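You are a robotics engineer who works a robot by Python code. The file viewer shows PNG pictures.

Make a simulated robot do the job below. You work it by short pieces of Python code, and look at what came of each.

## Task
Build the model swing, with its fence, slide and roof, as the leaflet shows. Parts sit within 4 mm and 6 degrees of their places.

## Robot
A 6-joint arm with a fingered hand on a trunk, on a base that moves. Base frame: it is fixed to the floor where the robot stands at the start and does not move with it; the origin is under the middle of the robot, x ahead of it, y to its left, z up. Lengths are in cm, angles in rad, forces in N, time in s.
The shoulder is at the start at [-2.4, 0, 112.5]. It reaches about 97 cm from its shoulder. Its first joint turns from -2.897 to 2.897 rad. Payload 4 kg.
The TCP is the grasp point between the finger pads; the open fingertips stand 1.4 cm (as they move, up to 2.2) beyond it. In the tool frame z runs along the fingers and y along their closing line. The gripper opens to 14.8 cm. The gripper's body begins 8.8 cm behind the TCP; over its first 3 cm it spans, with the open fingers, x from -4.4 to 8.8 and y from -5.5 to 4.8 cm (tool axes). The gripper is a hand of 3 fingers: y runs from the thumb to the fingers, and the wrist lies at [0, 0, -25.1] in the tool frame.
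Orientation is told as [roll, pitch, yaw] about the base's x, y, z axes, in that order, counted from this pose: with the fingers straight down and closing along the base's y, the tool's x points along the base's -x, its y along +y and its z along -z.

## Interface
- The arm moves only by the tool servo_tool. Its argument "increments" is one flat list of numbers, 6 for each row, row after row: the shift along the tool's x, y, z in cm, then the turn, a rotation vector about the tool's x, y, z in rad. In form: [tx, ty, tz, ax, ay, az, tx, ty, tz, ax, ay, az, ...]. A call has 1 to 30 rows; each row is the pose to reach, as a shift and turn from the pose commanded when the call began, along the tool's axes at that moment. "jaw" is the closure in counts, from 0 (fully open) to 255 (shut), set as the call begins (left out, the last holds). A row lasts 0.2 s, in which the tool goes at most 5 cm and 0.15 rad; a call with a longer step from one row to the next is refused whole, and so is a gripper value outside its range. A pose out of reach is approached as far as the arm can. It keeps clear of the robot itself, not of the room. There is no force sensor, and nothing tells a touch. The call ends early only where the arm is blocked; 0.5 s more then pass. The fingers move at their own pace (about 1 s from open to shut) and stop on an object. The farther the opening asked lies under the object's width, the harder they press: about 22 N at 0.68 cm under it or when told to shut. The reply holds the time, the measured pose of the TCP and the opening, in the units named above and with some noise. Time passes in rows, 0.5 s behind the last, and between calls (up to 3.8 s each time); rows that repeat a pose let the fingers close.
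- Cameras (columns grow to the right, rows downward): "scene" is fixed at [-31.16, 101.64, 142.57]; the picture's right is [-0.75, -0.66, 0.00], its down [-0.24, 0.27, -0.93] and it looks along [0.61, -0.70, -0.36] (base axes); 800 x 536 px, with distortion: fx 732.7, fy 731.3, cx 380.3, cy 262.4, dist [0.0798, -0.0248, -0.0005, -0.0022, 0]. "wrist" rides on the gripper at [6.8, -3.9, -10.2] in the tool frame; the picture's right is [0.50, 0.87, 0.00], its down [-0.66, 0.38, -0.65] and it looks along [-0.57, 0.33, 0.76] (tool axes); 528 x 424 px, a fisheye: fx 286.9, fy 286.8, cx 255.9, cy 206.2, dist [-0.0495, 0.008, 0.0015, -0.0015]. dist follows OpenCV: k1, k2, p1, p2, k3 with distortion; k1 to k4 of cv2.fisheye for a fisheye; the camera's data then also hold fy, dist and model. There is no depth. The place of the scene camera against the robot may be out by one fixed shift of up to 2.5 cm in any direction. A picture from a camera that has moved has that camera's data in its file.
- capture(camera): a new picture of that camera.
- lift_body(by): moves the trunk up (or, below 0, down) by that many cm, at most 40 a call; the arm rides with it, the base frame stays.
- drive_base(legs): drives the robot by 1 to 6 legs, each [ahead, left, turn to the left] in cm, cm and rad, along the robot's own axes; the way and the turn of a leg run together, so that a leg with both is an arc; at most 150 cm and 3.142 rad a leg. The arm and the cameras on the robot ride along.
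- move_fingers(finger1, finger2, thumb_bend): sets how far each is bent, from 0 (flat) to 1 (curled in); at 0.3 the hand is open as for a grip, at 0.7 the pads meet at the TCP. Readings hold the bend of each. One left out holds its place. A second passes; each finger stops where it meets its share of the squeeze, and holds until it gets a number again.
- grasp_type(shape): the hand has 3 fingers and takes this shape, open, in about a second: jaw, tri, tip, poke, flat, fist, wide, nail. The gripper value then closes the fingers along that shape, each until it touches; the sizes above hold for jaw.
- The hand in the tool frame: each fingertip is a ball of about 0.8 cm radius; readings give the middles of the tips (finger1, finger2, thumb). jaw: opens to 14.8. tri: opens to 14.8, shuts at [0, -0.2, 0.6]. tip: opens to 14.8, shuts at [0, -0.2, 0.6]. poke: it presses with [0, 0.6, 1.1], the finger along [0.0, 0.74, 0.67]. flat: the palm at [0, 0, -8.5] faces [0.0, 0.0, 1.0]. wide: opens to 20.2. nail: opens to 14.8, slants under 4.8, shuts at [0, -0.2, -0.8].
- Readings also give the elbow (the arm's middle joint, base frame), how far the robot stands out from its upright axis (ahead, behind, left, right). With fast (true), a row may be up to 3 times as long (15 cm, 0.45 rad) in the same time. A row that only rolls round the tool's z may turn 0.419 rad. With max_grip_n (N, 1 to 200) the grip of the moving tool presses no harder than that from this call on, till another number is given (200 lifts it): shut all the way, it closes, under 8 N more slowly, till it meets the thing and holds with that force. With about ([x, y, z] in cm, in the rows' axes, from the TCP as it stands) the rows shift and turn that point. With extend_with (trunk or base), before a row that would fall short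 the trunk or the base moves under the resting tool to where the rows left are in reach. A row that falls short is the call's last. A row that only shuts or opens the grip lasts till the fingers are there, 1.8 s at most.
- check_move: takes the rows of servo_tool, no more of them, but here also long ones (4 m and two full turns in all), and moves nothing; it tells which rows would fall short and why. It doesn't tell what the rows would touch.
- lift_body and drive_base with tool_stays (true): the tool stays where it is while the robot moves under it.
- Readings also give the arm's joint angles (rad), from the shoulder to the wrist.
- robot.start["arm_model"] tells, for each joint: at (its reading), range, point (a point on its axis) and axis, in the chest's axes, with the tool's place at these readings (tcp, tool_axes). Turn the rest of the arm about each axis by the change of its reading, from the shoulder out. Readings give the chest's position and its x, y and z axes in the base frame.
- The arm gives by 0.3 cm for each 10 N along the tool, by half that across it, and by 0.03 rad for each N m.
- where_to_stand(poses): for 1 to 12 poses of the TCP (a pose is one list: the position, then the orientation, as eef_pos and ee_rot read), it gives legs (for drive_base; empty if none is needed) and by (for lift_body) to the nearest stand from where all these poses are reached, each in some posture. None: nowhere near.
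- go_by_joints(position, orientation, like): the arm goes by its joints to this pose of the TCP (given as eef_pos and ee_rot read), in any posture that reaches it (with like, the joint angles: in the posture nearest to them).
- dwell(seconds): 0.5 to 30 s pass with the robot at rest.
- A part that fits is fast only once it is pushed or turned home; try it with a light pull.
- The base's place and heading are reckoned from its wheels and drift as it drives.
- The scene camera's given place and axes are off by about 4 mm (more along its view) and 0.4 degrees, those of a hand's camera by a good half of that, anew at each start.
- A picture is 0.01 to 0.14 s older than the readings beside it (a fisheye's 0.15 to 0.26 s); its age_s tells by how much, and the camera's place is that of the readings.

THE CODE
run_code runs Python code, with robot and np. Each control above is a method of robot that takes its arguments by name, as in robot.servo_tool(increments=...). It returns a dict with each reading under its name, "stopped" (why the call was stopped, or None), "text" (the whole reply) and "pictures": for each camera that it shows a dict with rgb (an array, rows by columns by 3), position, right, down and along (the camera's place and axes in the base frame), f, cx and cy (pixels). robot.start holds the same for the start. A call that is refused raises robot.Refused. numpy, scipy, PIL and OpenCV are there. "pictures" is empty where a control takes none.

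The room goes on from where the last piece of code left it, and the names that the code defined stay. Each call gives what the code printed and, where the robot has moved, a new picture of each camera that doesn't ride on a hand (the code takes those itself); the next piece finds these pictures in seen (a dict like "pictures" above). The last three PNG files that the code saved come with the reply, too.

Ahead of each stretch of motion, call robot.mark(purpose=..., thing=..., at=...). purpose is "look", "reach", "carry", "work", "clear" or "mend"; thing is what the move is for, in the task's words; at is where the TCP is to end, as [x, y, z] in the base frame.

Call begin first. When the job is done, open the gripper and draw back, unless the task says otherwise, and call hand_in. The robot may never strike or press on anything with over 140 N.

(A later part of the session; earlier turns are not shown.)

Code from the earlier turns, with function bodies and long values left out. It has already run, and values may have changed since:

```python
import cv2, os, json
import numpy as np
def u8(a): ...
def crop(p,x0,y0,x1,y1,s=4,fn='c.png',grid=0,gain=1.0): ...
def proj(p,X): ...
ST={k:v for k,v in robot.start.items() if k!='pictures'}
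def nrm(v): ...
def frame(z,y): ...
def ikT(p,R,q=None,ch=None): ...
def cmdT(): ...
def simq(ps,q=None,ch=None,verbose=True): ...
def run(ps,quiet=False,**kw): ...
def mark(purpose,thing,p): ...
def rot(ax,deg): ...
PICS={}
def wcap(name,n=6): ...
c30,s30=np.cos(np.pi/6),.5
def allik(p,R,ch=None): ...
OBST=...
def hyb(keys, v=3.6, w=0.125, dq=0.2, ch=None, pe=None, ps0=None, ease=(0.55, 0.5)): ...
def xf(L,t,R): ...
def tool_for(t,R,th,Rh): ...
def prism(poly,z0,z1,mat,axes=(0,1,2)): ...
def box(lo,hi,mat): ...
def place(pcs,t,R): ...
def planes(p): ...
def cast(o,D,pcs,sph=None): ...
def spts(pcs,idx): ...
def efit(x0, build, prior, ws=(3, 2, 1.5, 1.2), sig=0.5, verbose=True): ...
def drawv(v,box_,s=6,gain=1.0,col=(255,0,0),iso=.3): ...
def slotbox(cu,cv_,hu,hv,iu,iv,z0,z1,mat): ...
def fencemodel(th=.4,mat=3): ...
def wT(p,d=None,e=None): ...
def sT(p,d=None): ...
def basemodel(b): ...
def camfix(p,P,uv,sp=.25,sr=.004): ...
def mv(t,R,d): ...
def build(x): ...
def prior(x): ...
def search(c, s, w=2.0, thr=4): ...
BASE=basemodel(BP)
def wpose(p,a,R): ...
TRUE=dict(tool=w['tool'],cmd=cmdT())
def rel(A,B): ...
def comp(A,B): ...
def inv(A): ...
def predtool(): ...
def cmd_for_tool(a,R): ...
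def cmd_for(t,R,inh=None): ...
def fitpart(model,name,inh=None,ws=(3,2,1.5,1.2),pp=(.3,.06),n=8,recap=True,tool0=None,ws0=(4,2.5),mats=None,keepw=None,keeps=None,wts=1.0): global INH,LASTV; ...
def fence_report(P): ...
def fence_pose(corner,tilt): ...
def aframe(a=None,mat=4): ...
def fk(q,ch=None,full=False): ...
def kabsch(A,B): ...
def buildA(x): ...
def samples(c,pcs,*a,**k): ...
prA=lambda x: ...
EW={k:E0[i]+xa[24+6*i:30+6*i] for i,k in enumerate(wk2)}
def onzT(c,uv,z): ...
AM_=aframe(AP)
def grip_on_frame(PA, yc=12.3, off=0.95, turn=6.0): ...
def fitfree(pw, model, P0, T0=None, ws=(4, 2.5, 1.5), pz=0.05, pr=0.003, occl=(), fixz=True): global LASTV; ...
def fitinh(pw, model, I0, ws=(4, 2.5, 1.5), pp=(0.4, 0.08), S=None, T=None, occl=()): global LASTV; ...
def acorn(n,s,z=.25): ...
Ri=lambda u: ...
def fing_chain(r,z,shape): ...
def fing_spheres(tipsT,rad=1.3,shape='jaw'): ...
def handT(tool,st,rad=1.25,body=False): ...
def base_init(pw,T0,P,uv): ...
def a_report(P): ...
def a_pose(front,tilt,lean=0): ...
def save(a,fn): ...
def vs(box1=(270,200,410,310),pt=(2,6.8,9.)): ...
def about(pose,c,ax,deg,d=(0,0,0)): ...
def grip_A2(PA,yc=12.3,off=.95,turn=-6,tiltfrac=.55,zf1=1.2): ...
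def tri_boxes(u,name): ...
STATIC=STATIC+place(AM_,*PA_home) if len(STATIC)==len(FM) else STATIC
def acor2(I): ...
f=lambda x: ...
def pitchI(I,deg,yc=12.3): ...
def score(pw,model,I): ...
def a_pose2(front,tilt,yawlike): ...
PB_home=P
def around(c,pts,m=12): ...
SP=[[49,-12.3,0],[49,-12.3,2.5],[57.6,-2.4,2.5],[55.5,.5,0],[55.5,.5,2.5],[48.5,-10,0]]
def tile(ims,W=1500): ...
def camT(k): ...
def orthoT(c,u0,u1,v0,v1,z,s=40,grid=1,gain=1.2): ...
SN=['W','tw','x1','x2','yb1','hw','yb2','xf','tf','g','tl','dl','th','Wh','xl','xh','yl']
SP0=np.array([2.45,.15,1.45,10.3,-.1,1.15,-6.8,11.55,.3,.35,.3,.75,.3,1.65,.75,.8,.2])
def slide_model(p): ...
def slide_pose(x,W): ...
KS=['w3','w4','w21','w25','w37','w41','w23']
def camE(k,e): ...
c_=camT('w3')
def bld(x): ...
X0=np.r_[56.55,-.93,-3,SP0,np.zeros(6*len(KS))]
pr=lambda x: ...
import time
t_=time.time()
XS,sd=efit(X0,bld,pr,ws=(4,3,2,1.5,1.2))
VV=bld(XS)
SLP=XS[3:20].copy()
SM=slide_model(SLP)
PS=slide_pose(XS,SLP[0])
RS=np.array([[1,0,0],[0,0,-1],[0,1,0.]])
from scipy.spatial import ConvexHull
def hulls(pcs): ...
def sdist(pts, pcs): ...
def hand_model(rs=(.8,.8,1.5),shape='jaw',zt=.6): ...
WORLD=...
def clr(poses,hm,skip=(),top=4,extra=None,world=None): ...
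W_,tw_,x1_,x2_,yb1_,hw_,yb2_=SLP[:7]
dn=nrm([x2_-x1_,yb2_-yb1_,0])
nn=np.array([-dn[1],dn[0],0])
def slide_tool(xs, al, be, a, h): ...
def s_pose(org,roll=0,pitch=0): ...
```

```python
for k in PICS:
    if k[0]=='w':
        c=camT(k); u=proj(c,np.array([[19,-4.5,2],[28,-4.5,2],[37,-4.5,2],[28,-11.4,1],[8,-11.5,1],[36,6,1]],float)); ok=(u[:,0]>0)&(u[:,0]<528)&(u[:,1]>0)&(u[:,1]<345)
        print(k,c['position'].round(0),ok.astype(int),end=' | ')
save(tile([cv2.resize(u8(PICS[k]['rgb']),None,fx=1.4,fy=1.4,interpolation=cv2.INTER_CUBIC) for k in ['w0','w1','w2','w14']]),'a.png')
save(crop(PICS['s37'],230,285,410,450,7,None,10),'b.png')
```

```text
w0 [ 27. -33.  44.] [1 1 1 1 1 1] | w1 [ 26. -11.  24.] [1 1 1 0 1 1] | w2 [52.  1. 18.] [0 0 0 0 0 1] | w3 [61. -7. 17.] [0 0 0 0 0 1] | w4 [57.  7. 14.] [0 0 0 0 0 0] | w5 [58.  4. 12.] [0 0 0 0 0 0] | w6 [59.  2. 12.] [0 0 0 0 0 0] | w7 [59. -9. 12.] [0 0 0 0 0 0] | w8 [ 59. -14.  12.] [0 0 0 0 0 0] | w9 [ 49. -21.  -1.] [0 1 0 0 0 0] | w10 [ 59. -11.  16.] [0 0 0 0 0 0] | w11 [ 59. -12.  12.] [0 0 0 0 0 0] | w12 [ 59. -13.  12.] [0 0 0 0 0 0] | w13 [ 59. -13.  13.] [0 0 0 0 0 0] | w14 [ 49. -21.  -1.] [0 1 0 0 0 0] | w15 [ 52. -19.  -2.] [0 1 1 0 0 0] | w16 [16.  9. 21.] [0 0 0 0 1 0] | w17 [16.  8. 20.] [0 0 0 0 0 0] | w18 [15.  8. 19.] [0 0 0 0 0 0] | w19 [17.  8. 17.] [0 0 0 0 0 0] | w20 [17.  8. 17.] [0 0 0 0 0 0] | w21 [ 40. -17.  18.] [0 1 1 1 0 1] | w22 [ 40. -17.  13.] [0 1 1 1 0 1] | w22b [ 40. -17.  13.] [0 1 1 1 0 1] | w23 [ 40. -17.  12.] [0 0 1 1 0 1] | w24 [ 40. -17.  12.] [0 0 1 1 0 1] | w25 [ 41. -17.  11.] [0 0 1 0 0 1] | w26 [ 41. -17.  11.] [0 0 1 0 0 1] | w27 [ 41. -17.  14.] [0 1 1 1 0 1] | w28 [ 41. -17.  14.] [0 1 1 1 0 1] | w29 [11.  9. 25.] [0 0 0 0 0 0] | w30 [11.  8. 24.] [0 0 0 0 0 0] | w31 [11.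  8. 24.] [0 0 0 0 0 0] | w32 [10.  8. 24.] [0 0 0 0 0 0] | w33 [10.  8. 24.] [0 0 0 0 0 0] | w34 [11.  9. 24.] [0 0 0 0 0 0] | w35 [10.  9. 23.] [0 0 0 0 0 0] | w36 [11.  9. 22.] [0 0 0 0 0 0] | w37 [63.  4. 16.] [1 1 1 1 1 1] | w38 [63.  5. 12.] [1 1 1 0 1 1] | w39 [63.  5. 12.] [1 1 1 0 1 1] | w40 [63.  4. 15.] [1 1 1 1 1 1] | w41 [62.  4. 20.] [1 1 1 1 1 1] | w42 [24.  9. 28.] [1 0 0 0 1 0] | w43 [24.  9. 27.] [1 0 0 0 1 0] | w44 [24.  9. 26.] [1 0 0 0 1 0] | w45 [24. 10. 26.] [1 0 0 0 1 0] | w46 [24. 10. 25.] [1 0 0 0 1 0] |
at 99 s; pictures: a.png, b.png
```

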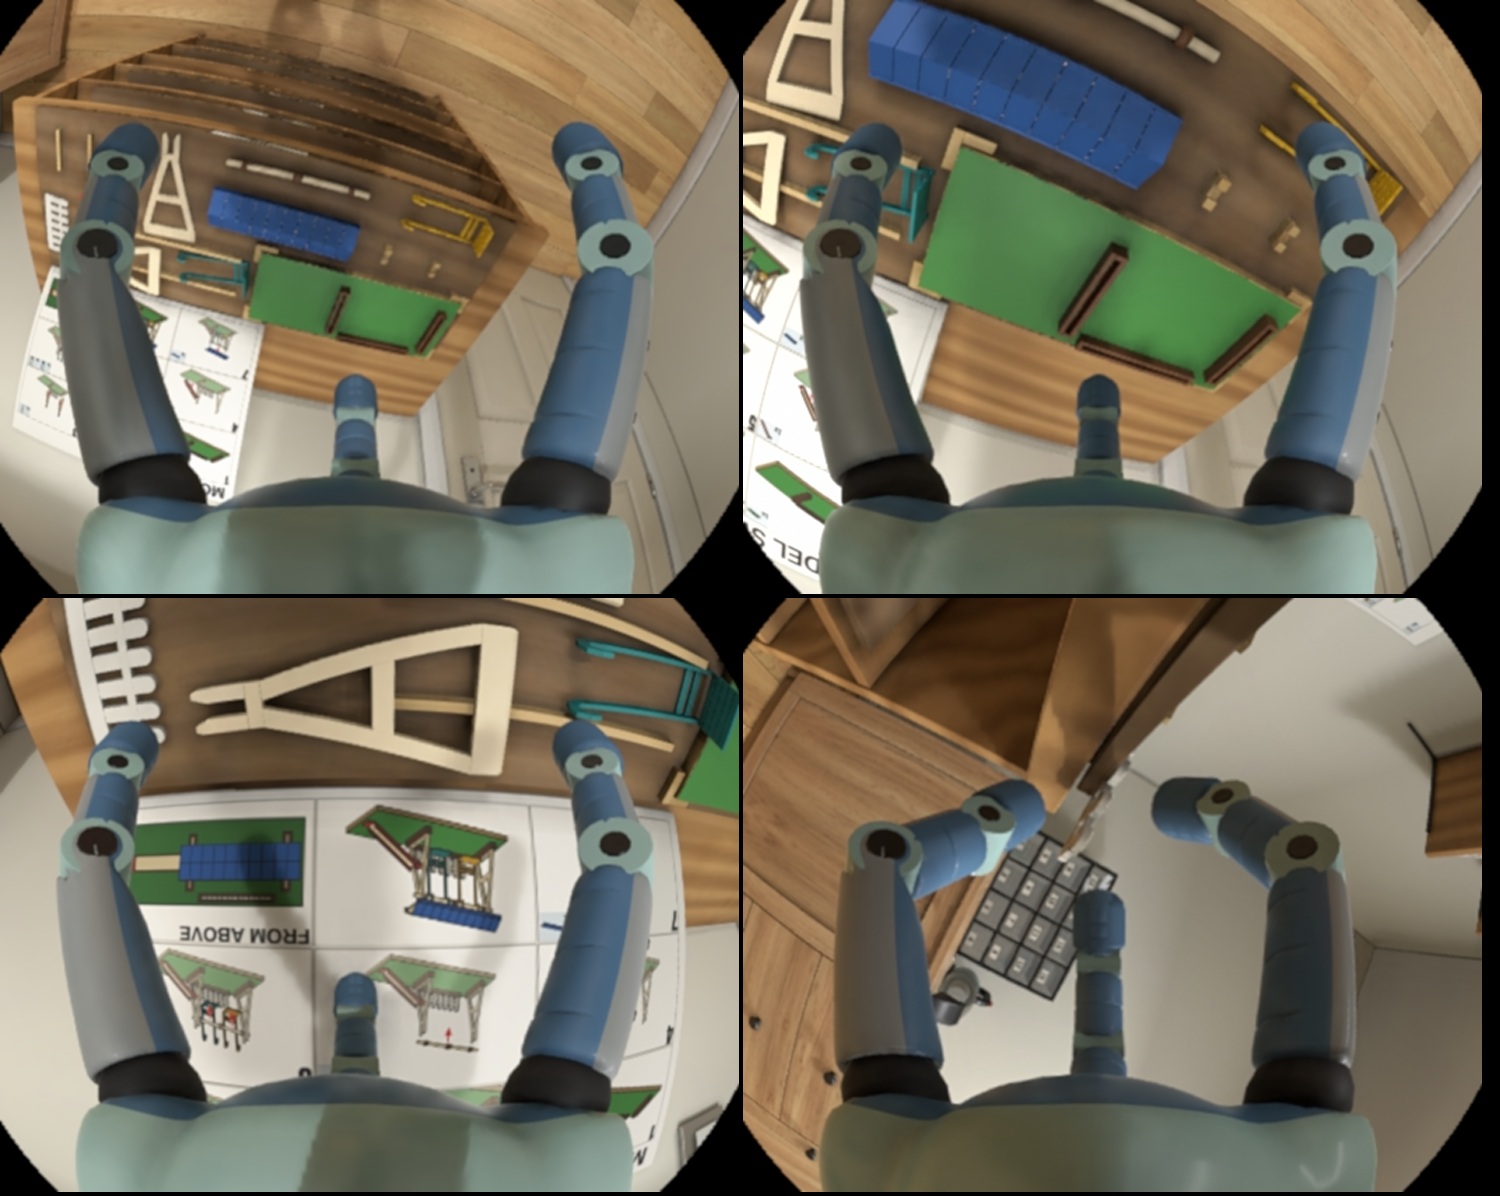

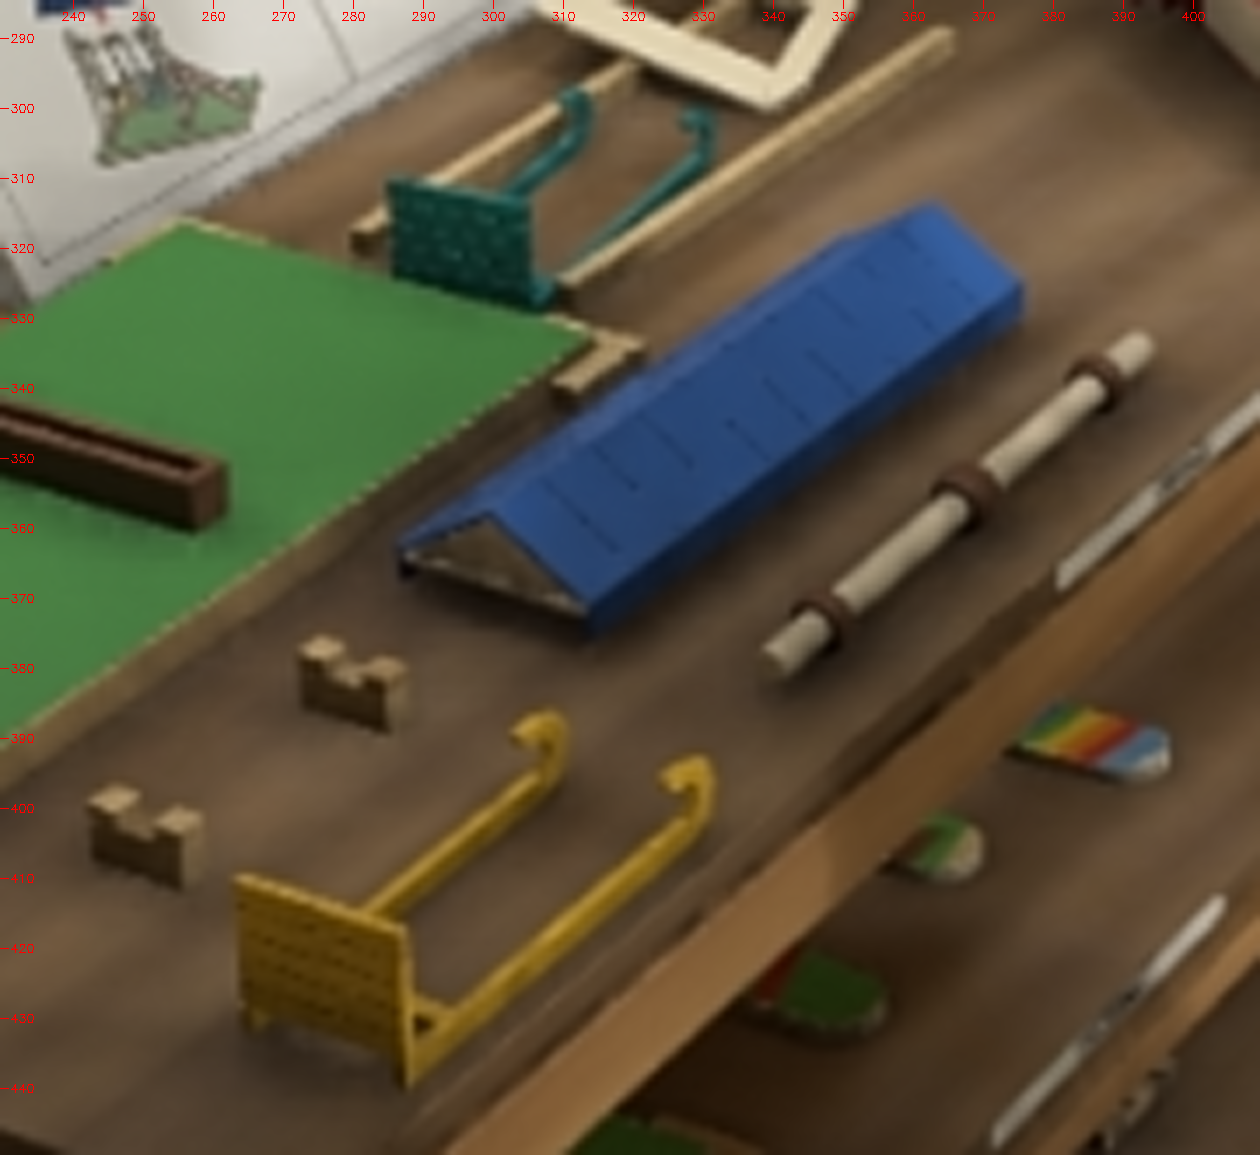

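```python
RPt=[[18,-7.6,0],[18,-1.5,0],[38,-7.6,0],[38,-1.5,0],[18,-4.5,3.3],[38,-4.5,3.3]]
ims=[]
for k,s in [('w21',4),('w25',4),('w37',5),('w41',5),('w38',5),('w1',3)]:
    c=camT(k); b=around(c,RPt,8); print(k,b); ims.append(crop(c,*b,s,None,20,1.3))
save(tile(ims),'a.png')
save(tile([orthoT(camT('w1'),16,40,-14,0,z,30) for z in (.8,3.0)]+[orthoT(camT('w0'),16,40,-14,0,.8,30),orthoT(camT('w21'),16,40,-14,0,.8,30)]),'b.png')
```

```text
w21 (333, 48, 528, 185)
w25 (395, 49, 528, 253)
w37 (449, 203, 513, 323)
w41 (434, 170, 495, 300)
w38 (459, 230, 528, 344)
w1 (69, 0, 323, 141)
at 99 s; pictures: a.png, b.png
```

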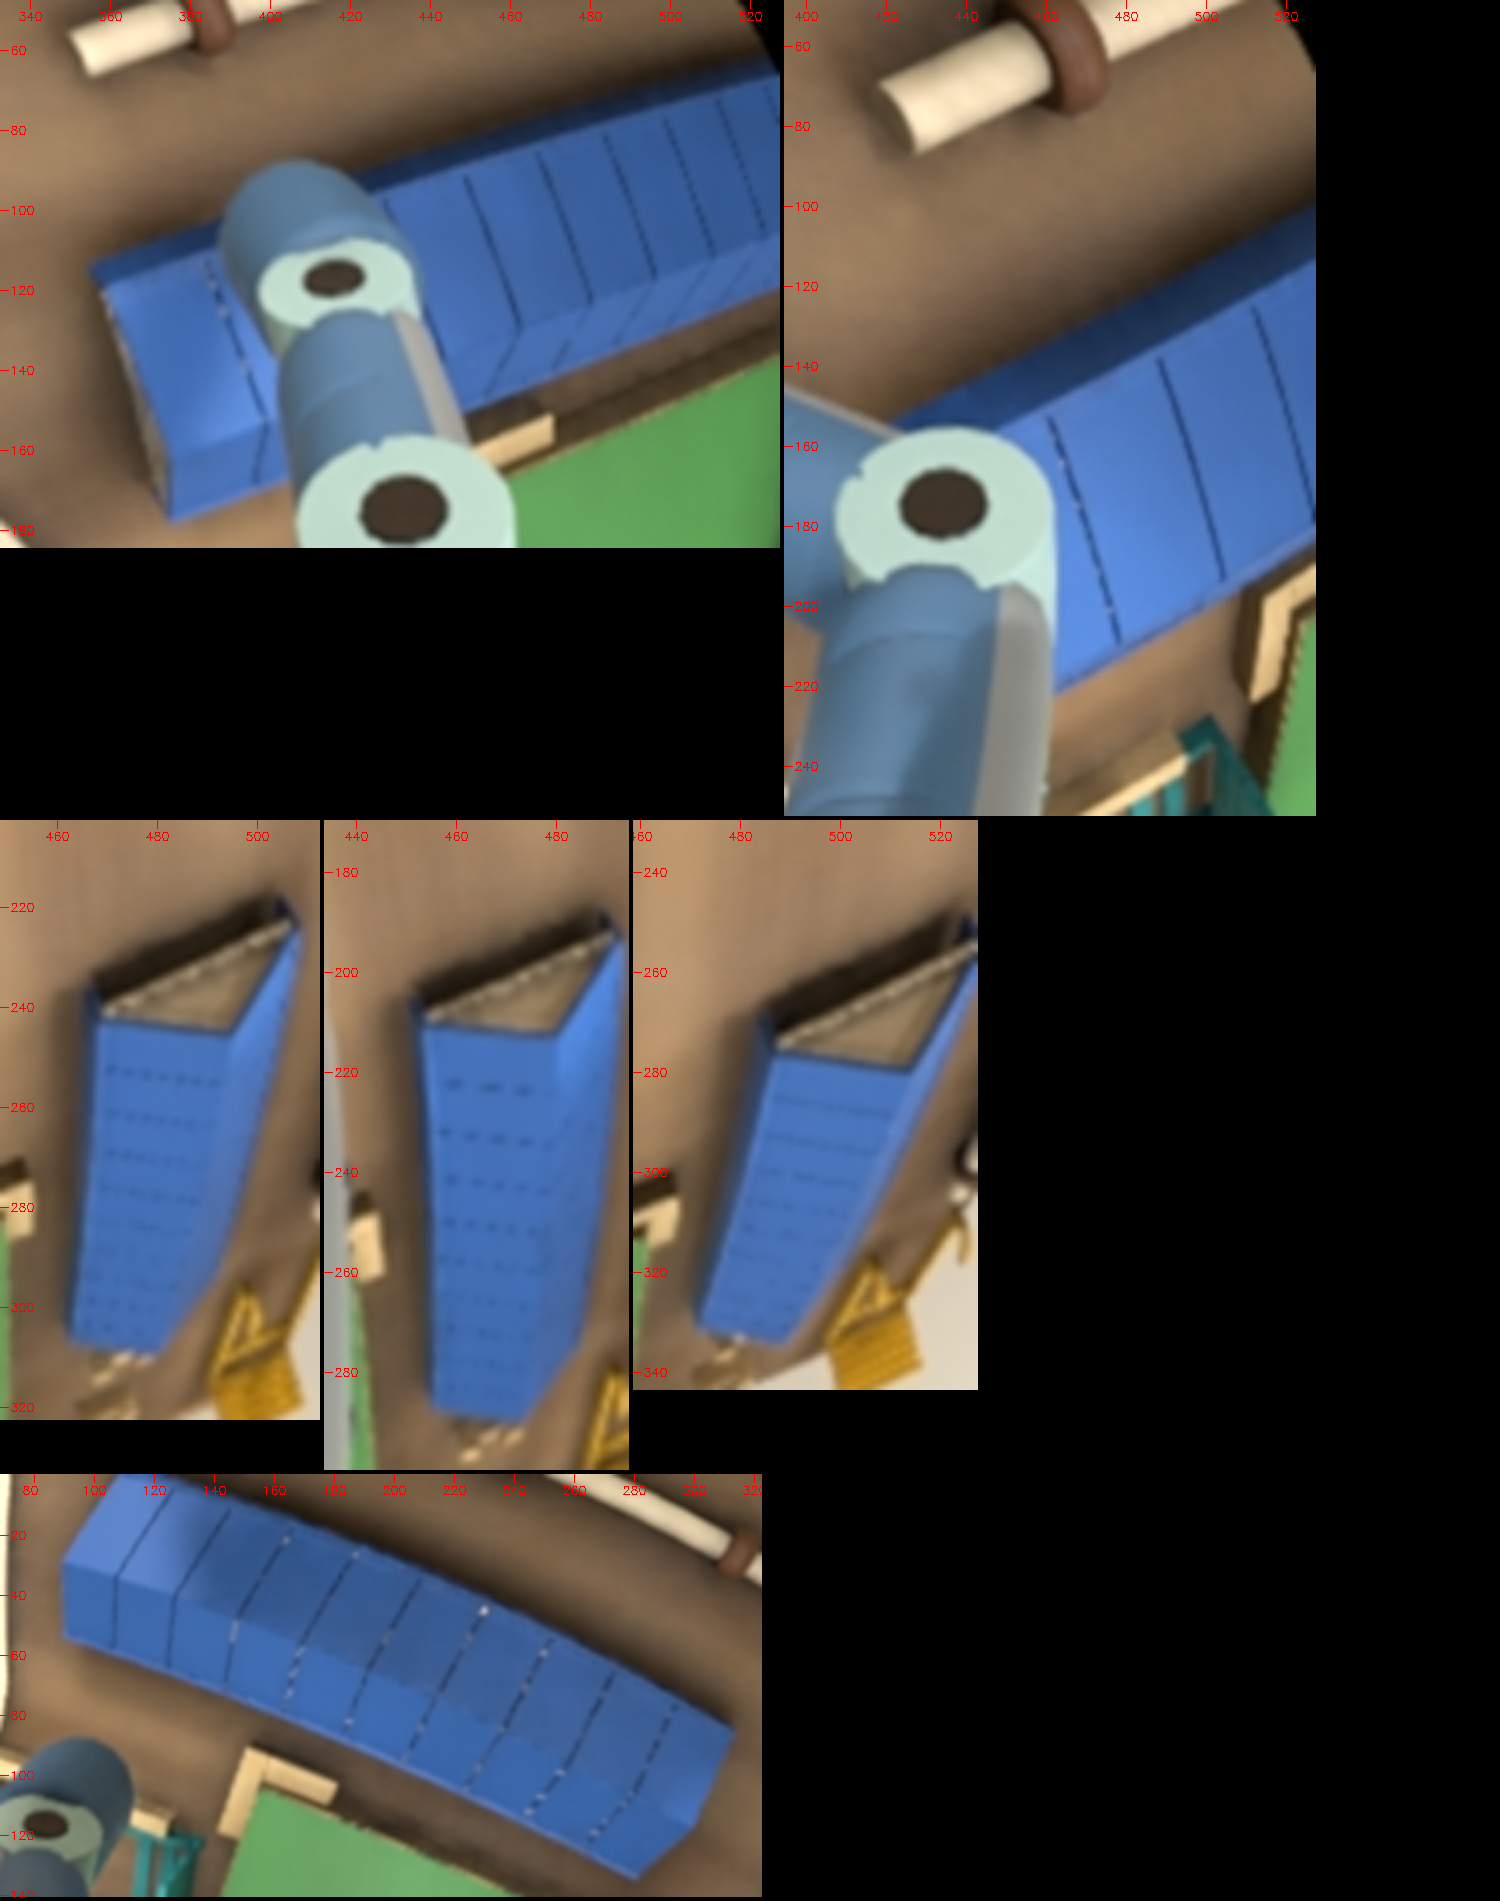

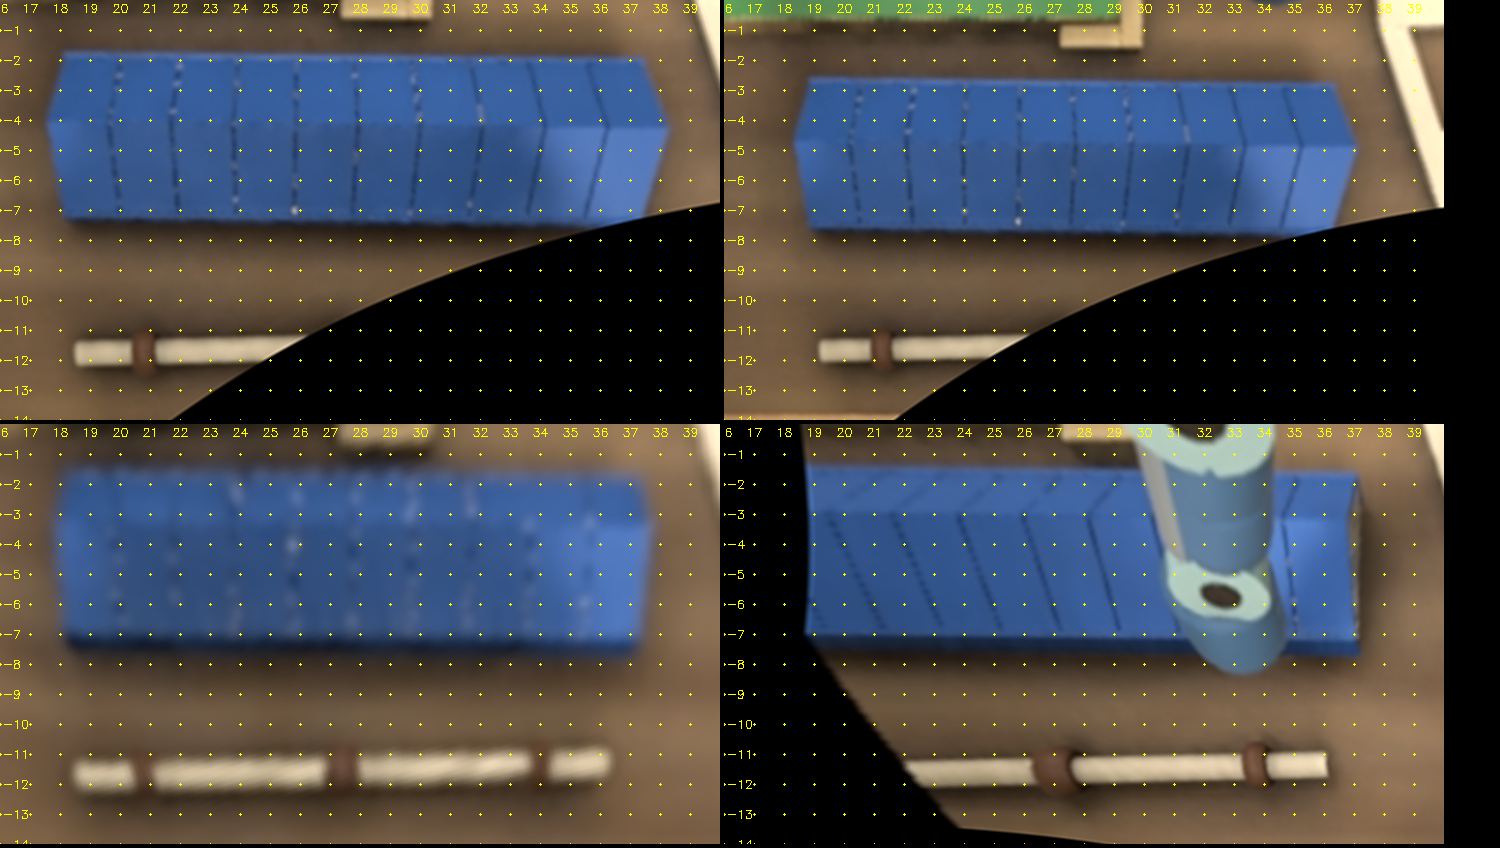

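```python
def roof_model(p):
    L,w,he,hr,hf,ts=p
    ax=(1,2,0)
    return [prism([[-w/2,he],[w/2,he],[0,hr]],-L/2,L/2,8,axes=ax),box([-L/2,-w/2,0],[L/2,-w/2+ts,he],8),box([-L/2,w/2-ts,0],[L/2,w/2,he],8),box([-L/2,-w/2+ts,hf],[L/2,w/2-ts,he],8)]
def flat_pose(x,z=0): return np.array([x[0],x[1],z]),rot([0,0,1],x[2])
RP0=np.array([19,5.3,1.05,3.0,.8,.2]); KS=['w0','w1','w21','w25','w37','w41']
keepw=lambda uv:(np.hypot(uv[:,0]-256,uv[:,1]-206)<298)&(uv[:,1]<342)&(uv.min(1)>3)&(uv[:,0]<524)
def multiview(F,x,KS,sk='s37',iso=1.0,occl=()):
    V=[]
    for i,k in enumerate(KS):
        c=camE(k,x[6*i:6*i+6]); V.append(dict(cam=c,pcs=F,sph=handT(c['tool'],PICS[k]['st'],1.3,False),iso=iso,keep=keepw,occl=occl))
    if sk: V.append(dict(cam=sT(PICS[sk]),pcs=F,iso=iso,ws=.6,wt=.7,occl=occl))
    return V
EP=np.array([.1,.1,.1,.003,.003,.003])
bld=lambda x:multiview(place(roof_model(x[3:9]),*flat_pose(x)),x[9:],KS)
pr=lambda x:np.r_[(x[3:9]-RP0)/[.5,.3,.3,.3,.2,.05],(x[9:].reshape(-1,6)/EP).ravel()]
XR,sd=efit(np.r_[27.8,-4.65,-.5,RP0,np.zeros(6*len(KS))],bld,pr,ws=(4,2.5,1.5,1.2)); print(XR[:9].round(3),sd[:9].round(3))
VV=bld(XR); save(tile([drawv(v,around(v['cam'],RPt,8),4,1.2,(255,255,0)) for v in VV[2:]]),'a.png')
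ROOFM=roof_model(XR[3:9]); PR=flat_pose(XR); WORLD['roof']=place(ROOFM,*PR)
for xs in (4.5,5.2,5.9):
  for al,be,roll in [(10,5,0),(10,5,10),(10,18,0),(10,18,6),(15,18,0)]:
    Tl=comp(s_pose([17.05,6.78,8.02],roll),slide_tool(xs,al,be,.65,1.65))
    print(xs,al,be,roll,clr(Tl,hand_model((2.8,2.8,2.8)),top=3))
```

```text
n,rms px [(428, 0.21), (791, 0.52), (449, 0.17), (196, 0.18), (295, 0.22), (307, 0.26), (341, 0.19)]
[27.763 -4.442 -0.819 19.102  5.497  0.993  2.634  0.798  0.223] [0.044 0.023 0.077 0.038 0.011 0.013 0.022 0.027 0.028]
4.5 10 5 0 [(-0.12, 'base', 'th.1', 0), (0.37, 'frB', 'th.1', 0), (0.93, 'roof', 'th.b', 0)]
4.5 10 5 10 [(0.71, 'base', 'th.1', 0), (0.74, 'frB', 'th.1', 0), (2.35, 'roof', 'th.0', 0)]
4.5 10 18 0 [(1.08, 'base', 'th.1', 0), (1.13, 'frB', 'th.1', 0), (2.34, 'roof', 'th.0', 0)]
4.5 10 18 6 [(1.27, 'frB', 'th.1', 0), (1.5, 'base', 'th.1', 0), (2.72, 'roof', 'th.0', 0)]
4.5 15 18 0 [(0.84, 'frB', 'th.1', 0), (0.99, 'base', 'th.1', 0), (2.65, 'roof', 'th.0', 0)]
5.2 10 5 0 [(-0.07, 'base', 'th.0', 0), (0.4, 'roof', 'th.b', 0), (0.99, 'frB', 'th.1', 0)]
5.2 10 5 10 [(0.96, 'base', 'th.0', 0), (1.38, 'frB', 'th.1', 0), (1.89, 'roof', 'th.0', 0)]
5.2 10 18 0 [(1.04, 'base', 'th.0', 0), (1.76, 'frB', 'th.1', 0), (1.92, 'roof', 'th.0', 0)]
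5.2 10 18 6 [(1.62, 'base', 'th.1', 0), (1.92, 'frB', 'th.1', 0), (2.24, 'roof', 'th.0', 0)]
5.2 15 18 0 [(1.15, 'base', 'th.1', 0), (1.46, 'frB', 'th.1', 0), (2.23, 'roof', 'th.0', 0)]
5.9 10 5 0 [(-0.61, 'base', 'th.0', 0), (-0.13, 'roof', 'th.b', 0), (0.56, 'mat', 'th.0', 0)]
5.9 10 5 10 [(0.44, 'base', 'th.0', 0), (1.46, 'roof', 'th.0', 0), (1.61, 'mat', 'th.0', 0)]
5.9 10 18 0 [(0.51, 'base', 'th.0', 0), (1.55, 'roof', 'th.0', 0), (1.59, 'teal', 'f2.0', 0)]
5.9 10 18 6 [(1.09, 'base', 'th.1', 0), (1.76, 'roof', 'th.0', 0), (1.94, 'teal', 'f2.1', 0)]
5.9 15 18 0 [(0.79, 'base', 'th.0', 0), (1.84, 'roof', 'th.0', 0), (1.96, 'mat', 'th.0', 0)]
at 99 s; pictures: a.png
```

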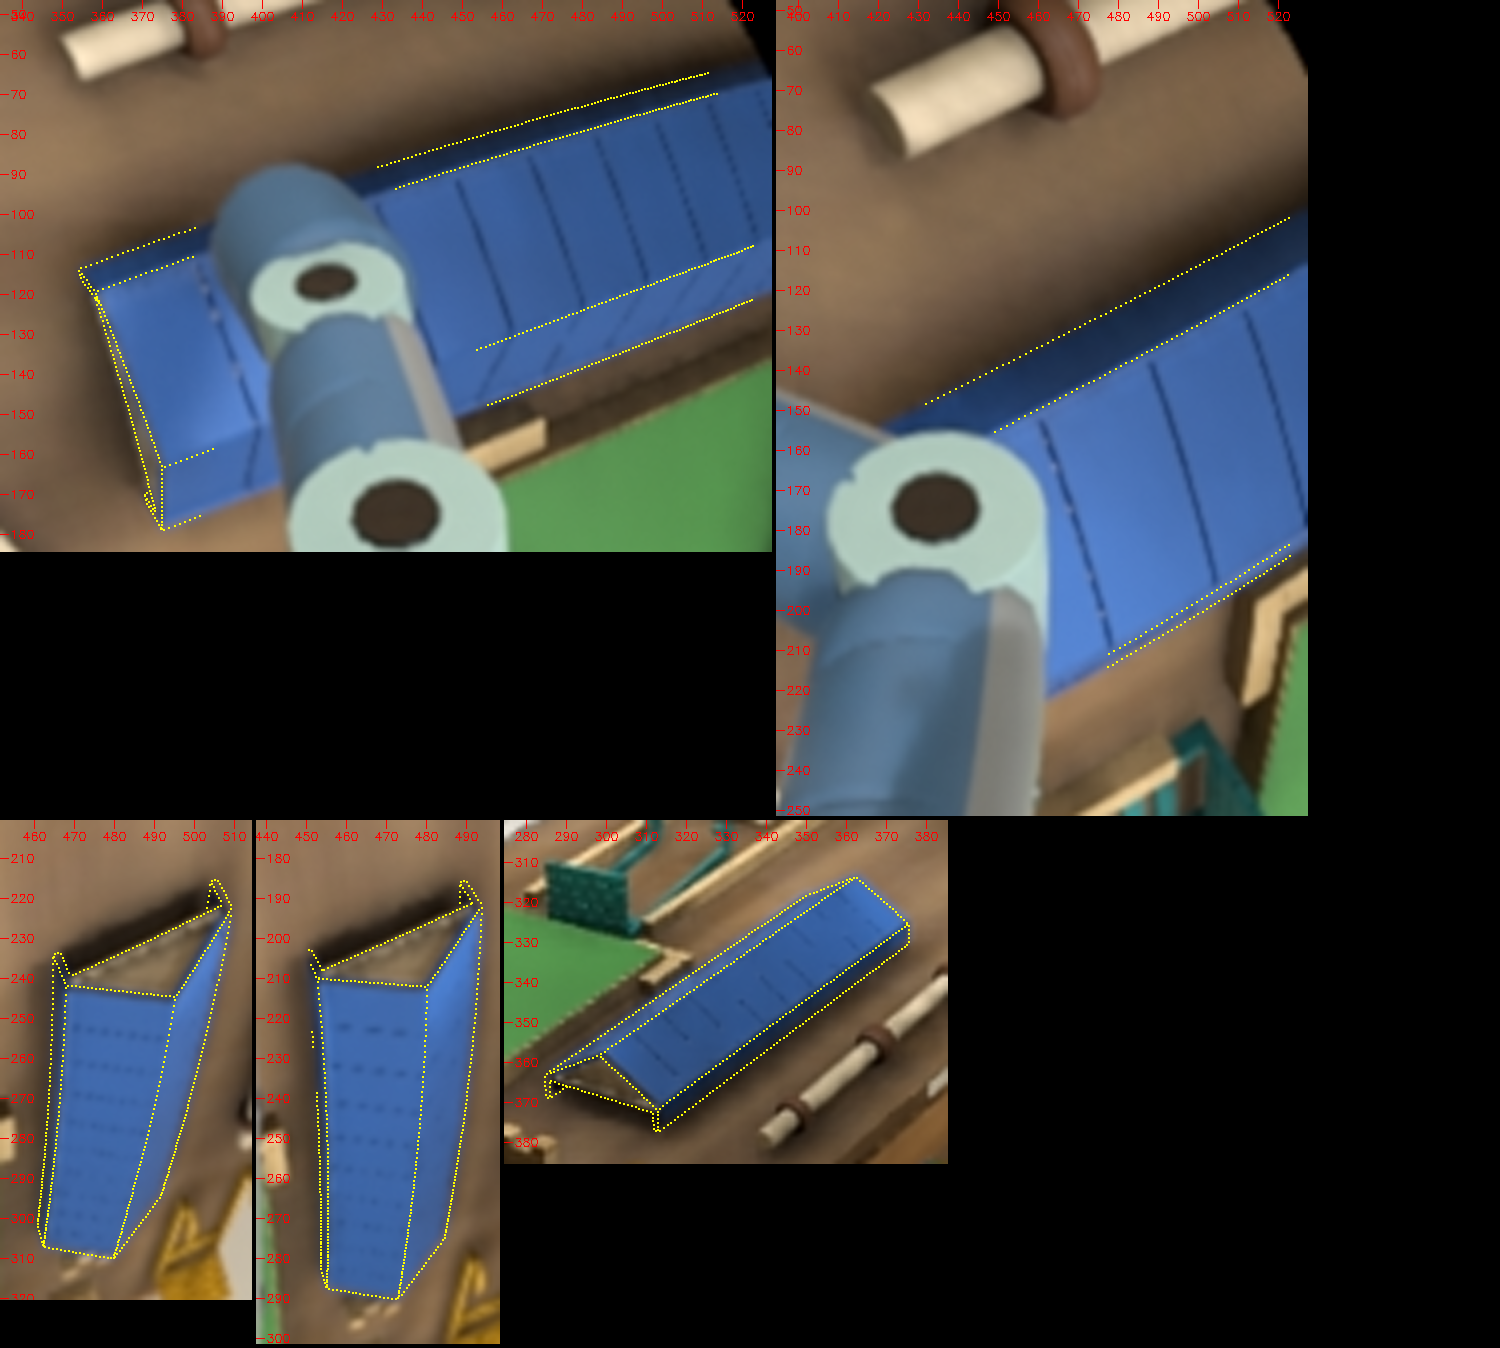

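```python
WORLD['slide']=place(SM,*PS)
def slide_grip(xs=4.9,al=10,be=7,a=.85,r=2.4,zlow=1.22):
    G=comp(PS,slide_tool(xs,al,be,a,1.65))
    z=min((G[0]+G[1]@[e[0]*r,e[1]*r,.6])[2] for e in ([c30,.5],[-c30,.5],[0,-1]))
    return G[0]+G[1][:,2]*(z-zlow)/(-G[1][2,2]),G[1]
GS=slide_grip(); print(GS)
def tips_in_slide(T,tps,P=None):
    for tp in tps:
        w=rel(P or PS,(T[0]+T[1]@np.array(tp),np.eye(3)))[0]; d=w-[x1_,yb1_,0]; print('x %.2f a %.2f h %.2f'%(w[0],d@nn,w[2]+W_/2))
tips_in_slide(GS,[[c30*2.4,1.2,.6],[-c30*2.4,1.2,.6],[0,-2.4,.6]])
print(clr(GS,hand_model((2.4,2.4,2.4)),top=5))
for q in allik(*GS): print(q.round(2))
cc=cmdT(); qn=np.array(ST['joint angles'])
pre=(GS[0]-GS[1][:,2]*4.0,GS[1]); qe,_=ikT(*pre,q=[0,.7,0,1.5,0,1,2.1]); print(qe)
wa=qn[4:]; wb=qe[4:]
keys=[(cc[0],wa),(cc[0]+[6,0,2.2],wa*.93+wb*.07),(np.array([38,1,16]),wa*.5+wb*.5),(np.array([51,-3.5,11]),wa*.1+wb*.9),(pre[0],wb)]
ps,Q=hyb(keys,pe=pre,w=.135,v=4.0); print(len(ps)); simq(ps); print(clr(ps,hand_model((4.2,4.2,4.2)),top=5)); print(clr(cc,hand_model((4.2,4.2,4.2)),top=2))
```

```text
(array([54.313, -6.18 ,  2.309]), array([[ 0.644,  0.737, -0.204],
       [ 0.745, -0.665, -0.052],
       [-0.174, -0.118, -0.978]]))
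x 4.53 a 2.05 h 1.22
x 7.78 a 2.05 h 1.94
x 3.93 a -1.52 h 2.01
[(-0.48, 'rails', 'f1.2', 0), (0.27, 'slide', 'f2.2', 0), (0.32, 'mat', 'f1.2', 0), (1.28, 'table', 'f1.2', 0), (8.22, 'teal', 'th.0', 0)]
[0.14 0.69 0.   1.58 0.25 0.88 1.78]
[0.152 0.631 0.    1.55  0.237 0.964 1.793]
14
n 14 maxerr 0.00 maxstep [0.048 0.065 0.    0.057 0.079 0.039 0.114] end [0.152 0.631 0.    1.55  0.237 0.964 1.793] min|j6| 0.96
[(1.31, 'frB', 'f1.2', 0), (2.42, 'slide', 'f1.2', 13), (3.56, 'rails', 'f1.2', 13), (3.85, 'mat', 'f1.2', 13), (4.81, 'table', 'f1.2', 13)]
[(0.51, 'frB', 'f1.2', 0), (6.13, 'teal', 'f2.1', 0)]
at 99 s; pictures: none, as the robot has not moved
```

```python
GS=slide_grip(6.05,10,8,.88,2.2)
tips_in_slide(GS,[[c30*2.2,1.1,.6],[-c30*2.2,1.1,.6],[0,-2.2,.6]])
print(clr(GS,hand_model((2.2,2.2,2.2)),top=3))
pre=(GS[0]-GS[1][:,2]*3.5,GS[1]); qe,_=ikT(*pre,q=[0,.7,0,1.5,0,1,1.8]); wb=qe[4:]
keys=[(cc[0],wa),(cc[0]+[6,0,2.2],wa*.93+wb*.07),(np.array([38,1,16]),wa*.5+wb*.5),(np.array([50.5,-4.5,10.5]),wa*.1+wb*.9),(pre[0],wb)]
ps,Q=hyb(keys,pe=pre,w=.13,v=3.8); print(len(ps)); simq(ps); print(clr(ps,hand_model((4.2,4.2,4.2)),top=3))
mark('clear','A-frame (right)',cc[0]+[6,0,2.2])
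run([cc],jaw=140)
T0=predtool(); T0=(T0[0]+[0,0,-.1],T0[1])
P=fitpart(AM_,'47',inh=rel(T0,PB_home),tool0=T0,ws=(3,2,1.5,1.2),ws0=(4,3,2)); a_report(P); print(TRUE['tool'][0]-TRUE['cmd'][0]); vs((200,100,410,270),(17,6.8,9))
```

```text
x 5.77 a 1.98 h 1.22
x 8.75 a 1.98 h 1.88
x 5.22 a -1.29 h 2.00
[(0.02, 'rails', 'f1.2', 0), (0.23, 'slide', 'f2.2', 0), (0.32, 'mat', 'f1.2', 0)]
15
n 15 maxerr 0.00 maxstep [0.044 0.062 0.    0.056 0.072 0.041 0.104] end [0.15  0.606 0.    1.622 0.266 0.915 1.768] min|j6| 0.91
[(1.18, 'frB', 'f1.2', 0), (2.09, 'slide', 'f1.2', 14), (2.66, 'rails', 'f1.2', 14)]
t 100.0 T [17.793  5.248 14.16 ] err [-0.043 -0.079  0.038] [-0.     0.003  0.003] w 6.74 q [-0.209, 0.956, 0.0, 1.073, 1.115, 1.4, 0.534] 
 tips [[3.56, 2.11, 0.64], [-3.61, 2.09, 0.63], [-0.07, -4.11, 0.65]] bend [0.52, 0.52, 0.52] base [0.26, -0.08, -0.002] chest [-5.41, 0.03, 112.9]
n,rms px [(1005, 0.29), (83, 0.22)]
tool vs pred [-0.016 -0.024 -0.087 -0.002 -0.002 -0.001] slip [-0.038  0.022  0.098] [0.08 1.67 0.3 ]
front [17.032  2.755  1.276] back [17.008 10.755  1.25 ] lean(+U) 1.49 tilt(+V) 0.19
[ 0.264  0.322 -0.307]
at 100 s; pictures: scene, a.png, c.png
```

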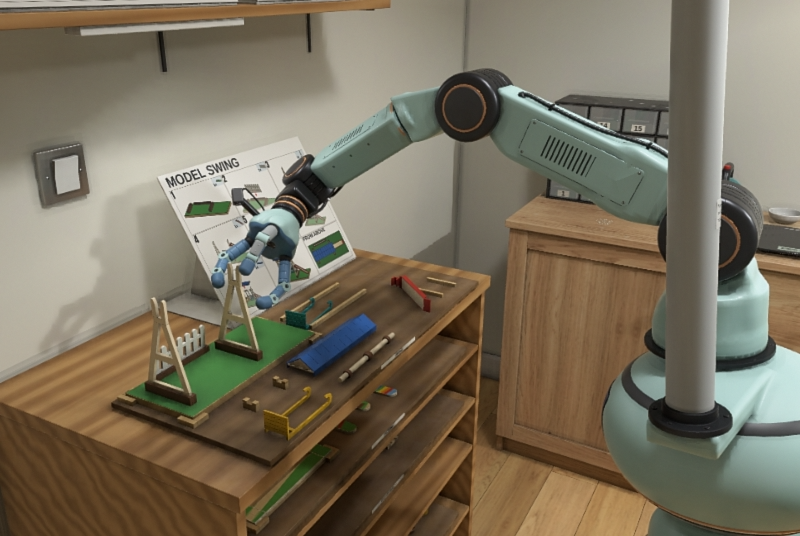

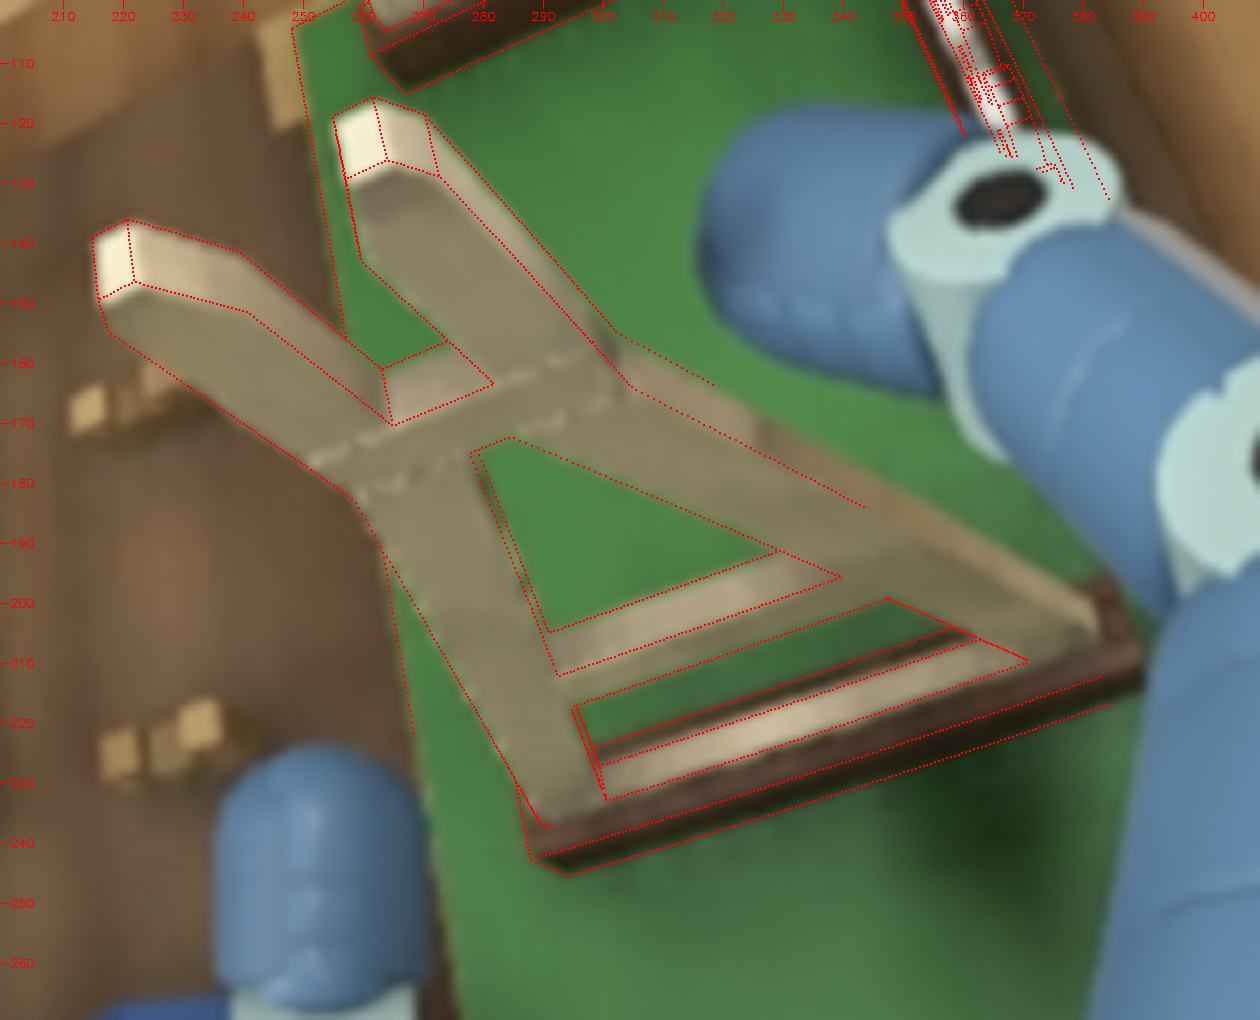

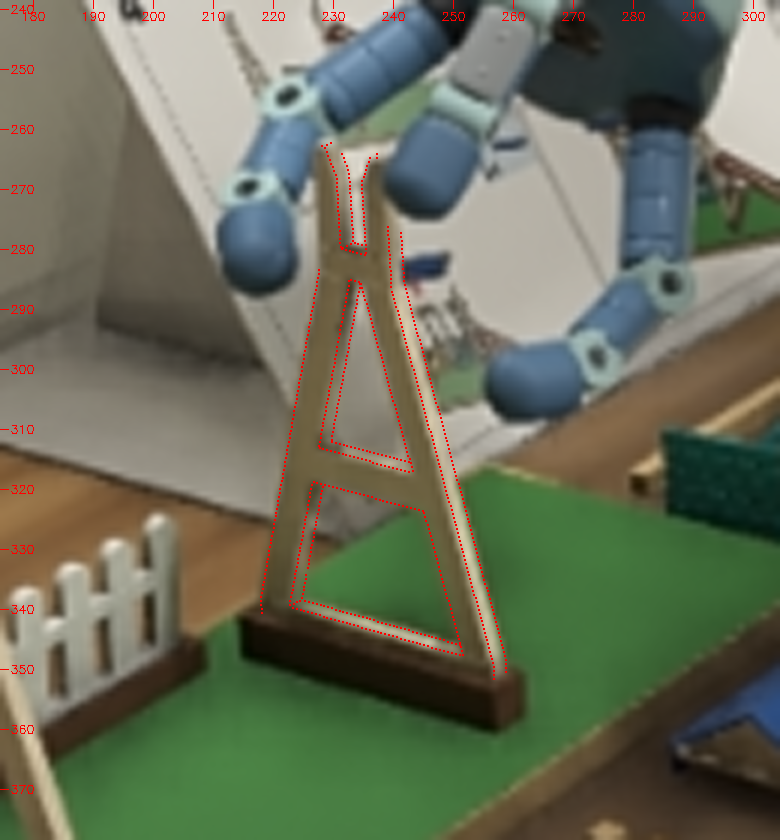

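```python
PB_home=P; WORLD['frB']=place(AM_,*PB_home); STATIC=STATIC[:16]+place(AM_,*PB_home)
run(ps[:3],quiet=True)
mark('reach','slide',GS[0]); run(ps[3:],jaw=200)
pw=wcap('w48',8)
TG=fitfree(pw,SM,PS,T0=None); TRUE['tool']=TG; TRUE['cmd']=cmdT()
save(drawv(dict(LASTV[0],pcs=LASTV[0]['pcs']+WORLD['rails']),(0,0,528,424),2,col=(0,255,255)),'a.png')
```

```text
t 103.9 T [53.93  -7.135  5.41 ] err [-0.22   0.026 -0.289] [0.002 0.001 0.   ] w 3.15 q [0.147, 0.611, 0.0, 1.621, 0.271, 0.909, 1.766] 
 tips [[2.04, 1.19, 0.46], [-2.07, 1.27, 0.65], [-0.01, -2.39, 0.55]] bend [0.61, 0.61, 0.62] base [0.26, -0.08, -0.002] chest [-5.42, 0.03, 112.9]
n,rms px [(395, 0.4)]
hand - cmd [-0.041  0.206 -0.192  0.001  0.002  0.001] sd [0.015 0.015 0.052 0.004 0.003 0.001]
at 104 s; pictures: scene, a.png
```

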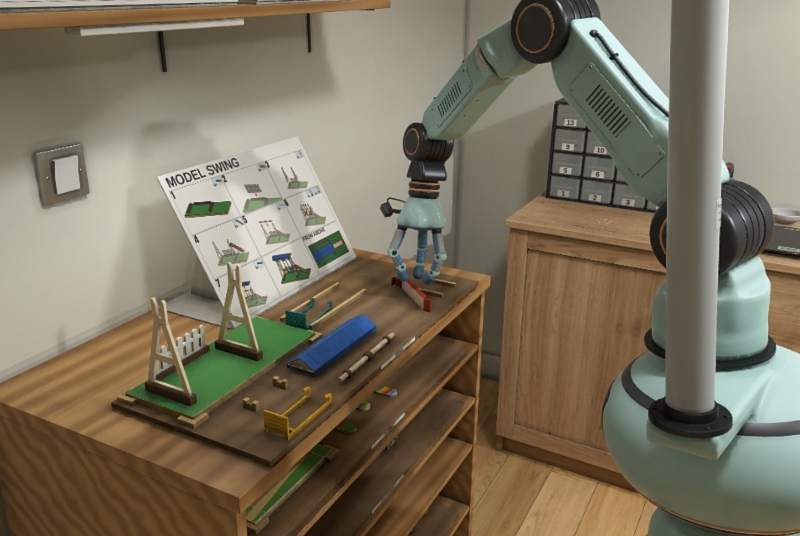

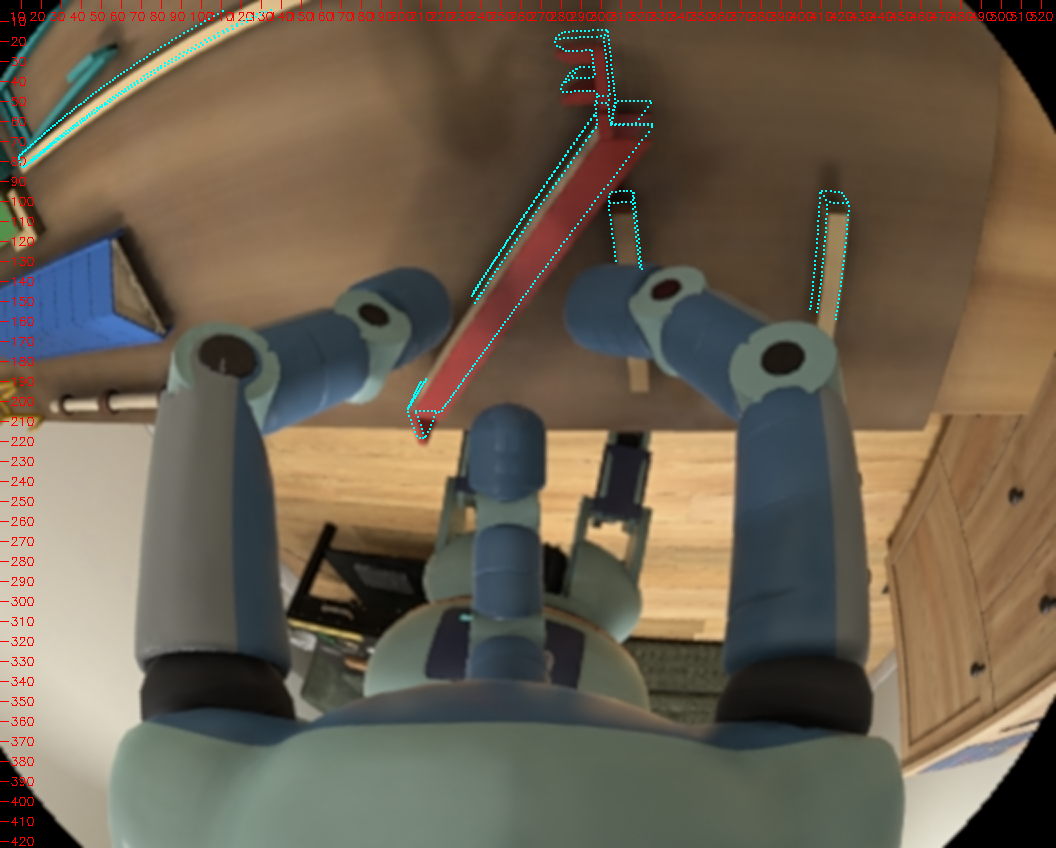

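```python
Pm=np.array([[x1_,yb1_+hw_,W_/2],[SLP[7],yb2_,W_/2],[-.65,-.78,.78],[.65,-.78,.78]])@PS[1].T+PS[0]
print(proj(wpose(pw,*TG),Pm))
save(crop(pw,190,5,340,230,5,None,10,1.3),'b.png')
T0=(TG[0]+[.1,.25,0],TG[1])
TG=fitfree(pw,SM,PS,T0=T0,ws=(6,4,2.5,1.5)); TRUE['tool']=TG; print(TG[0]-cmdT()[0])
save(drawv(dict(LASTV[0],pcs=LASTV[0]['pcs']+WORLD['rails']),(190,5,340,230),5,1.3,col=(0,255,255)),'a.png')
```

```text
[[326.14   61.873]
 [208.035 218.222]
 [276.47   18.799]
 [280.033  45.236]]
n,rms px [(714, 0.18)]
hand - cmd [-0.084  0.081 -0.031  0.001  0.     0.001] sd [0.009 0.01  0.031 0.002 0.002 0.001]
[-0.025  0.537 -0.223]
at 104 s; pictures: b.png, a.png
```

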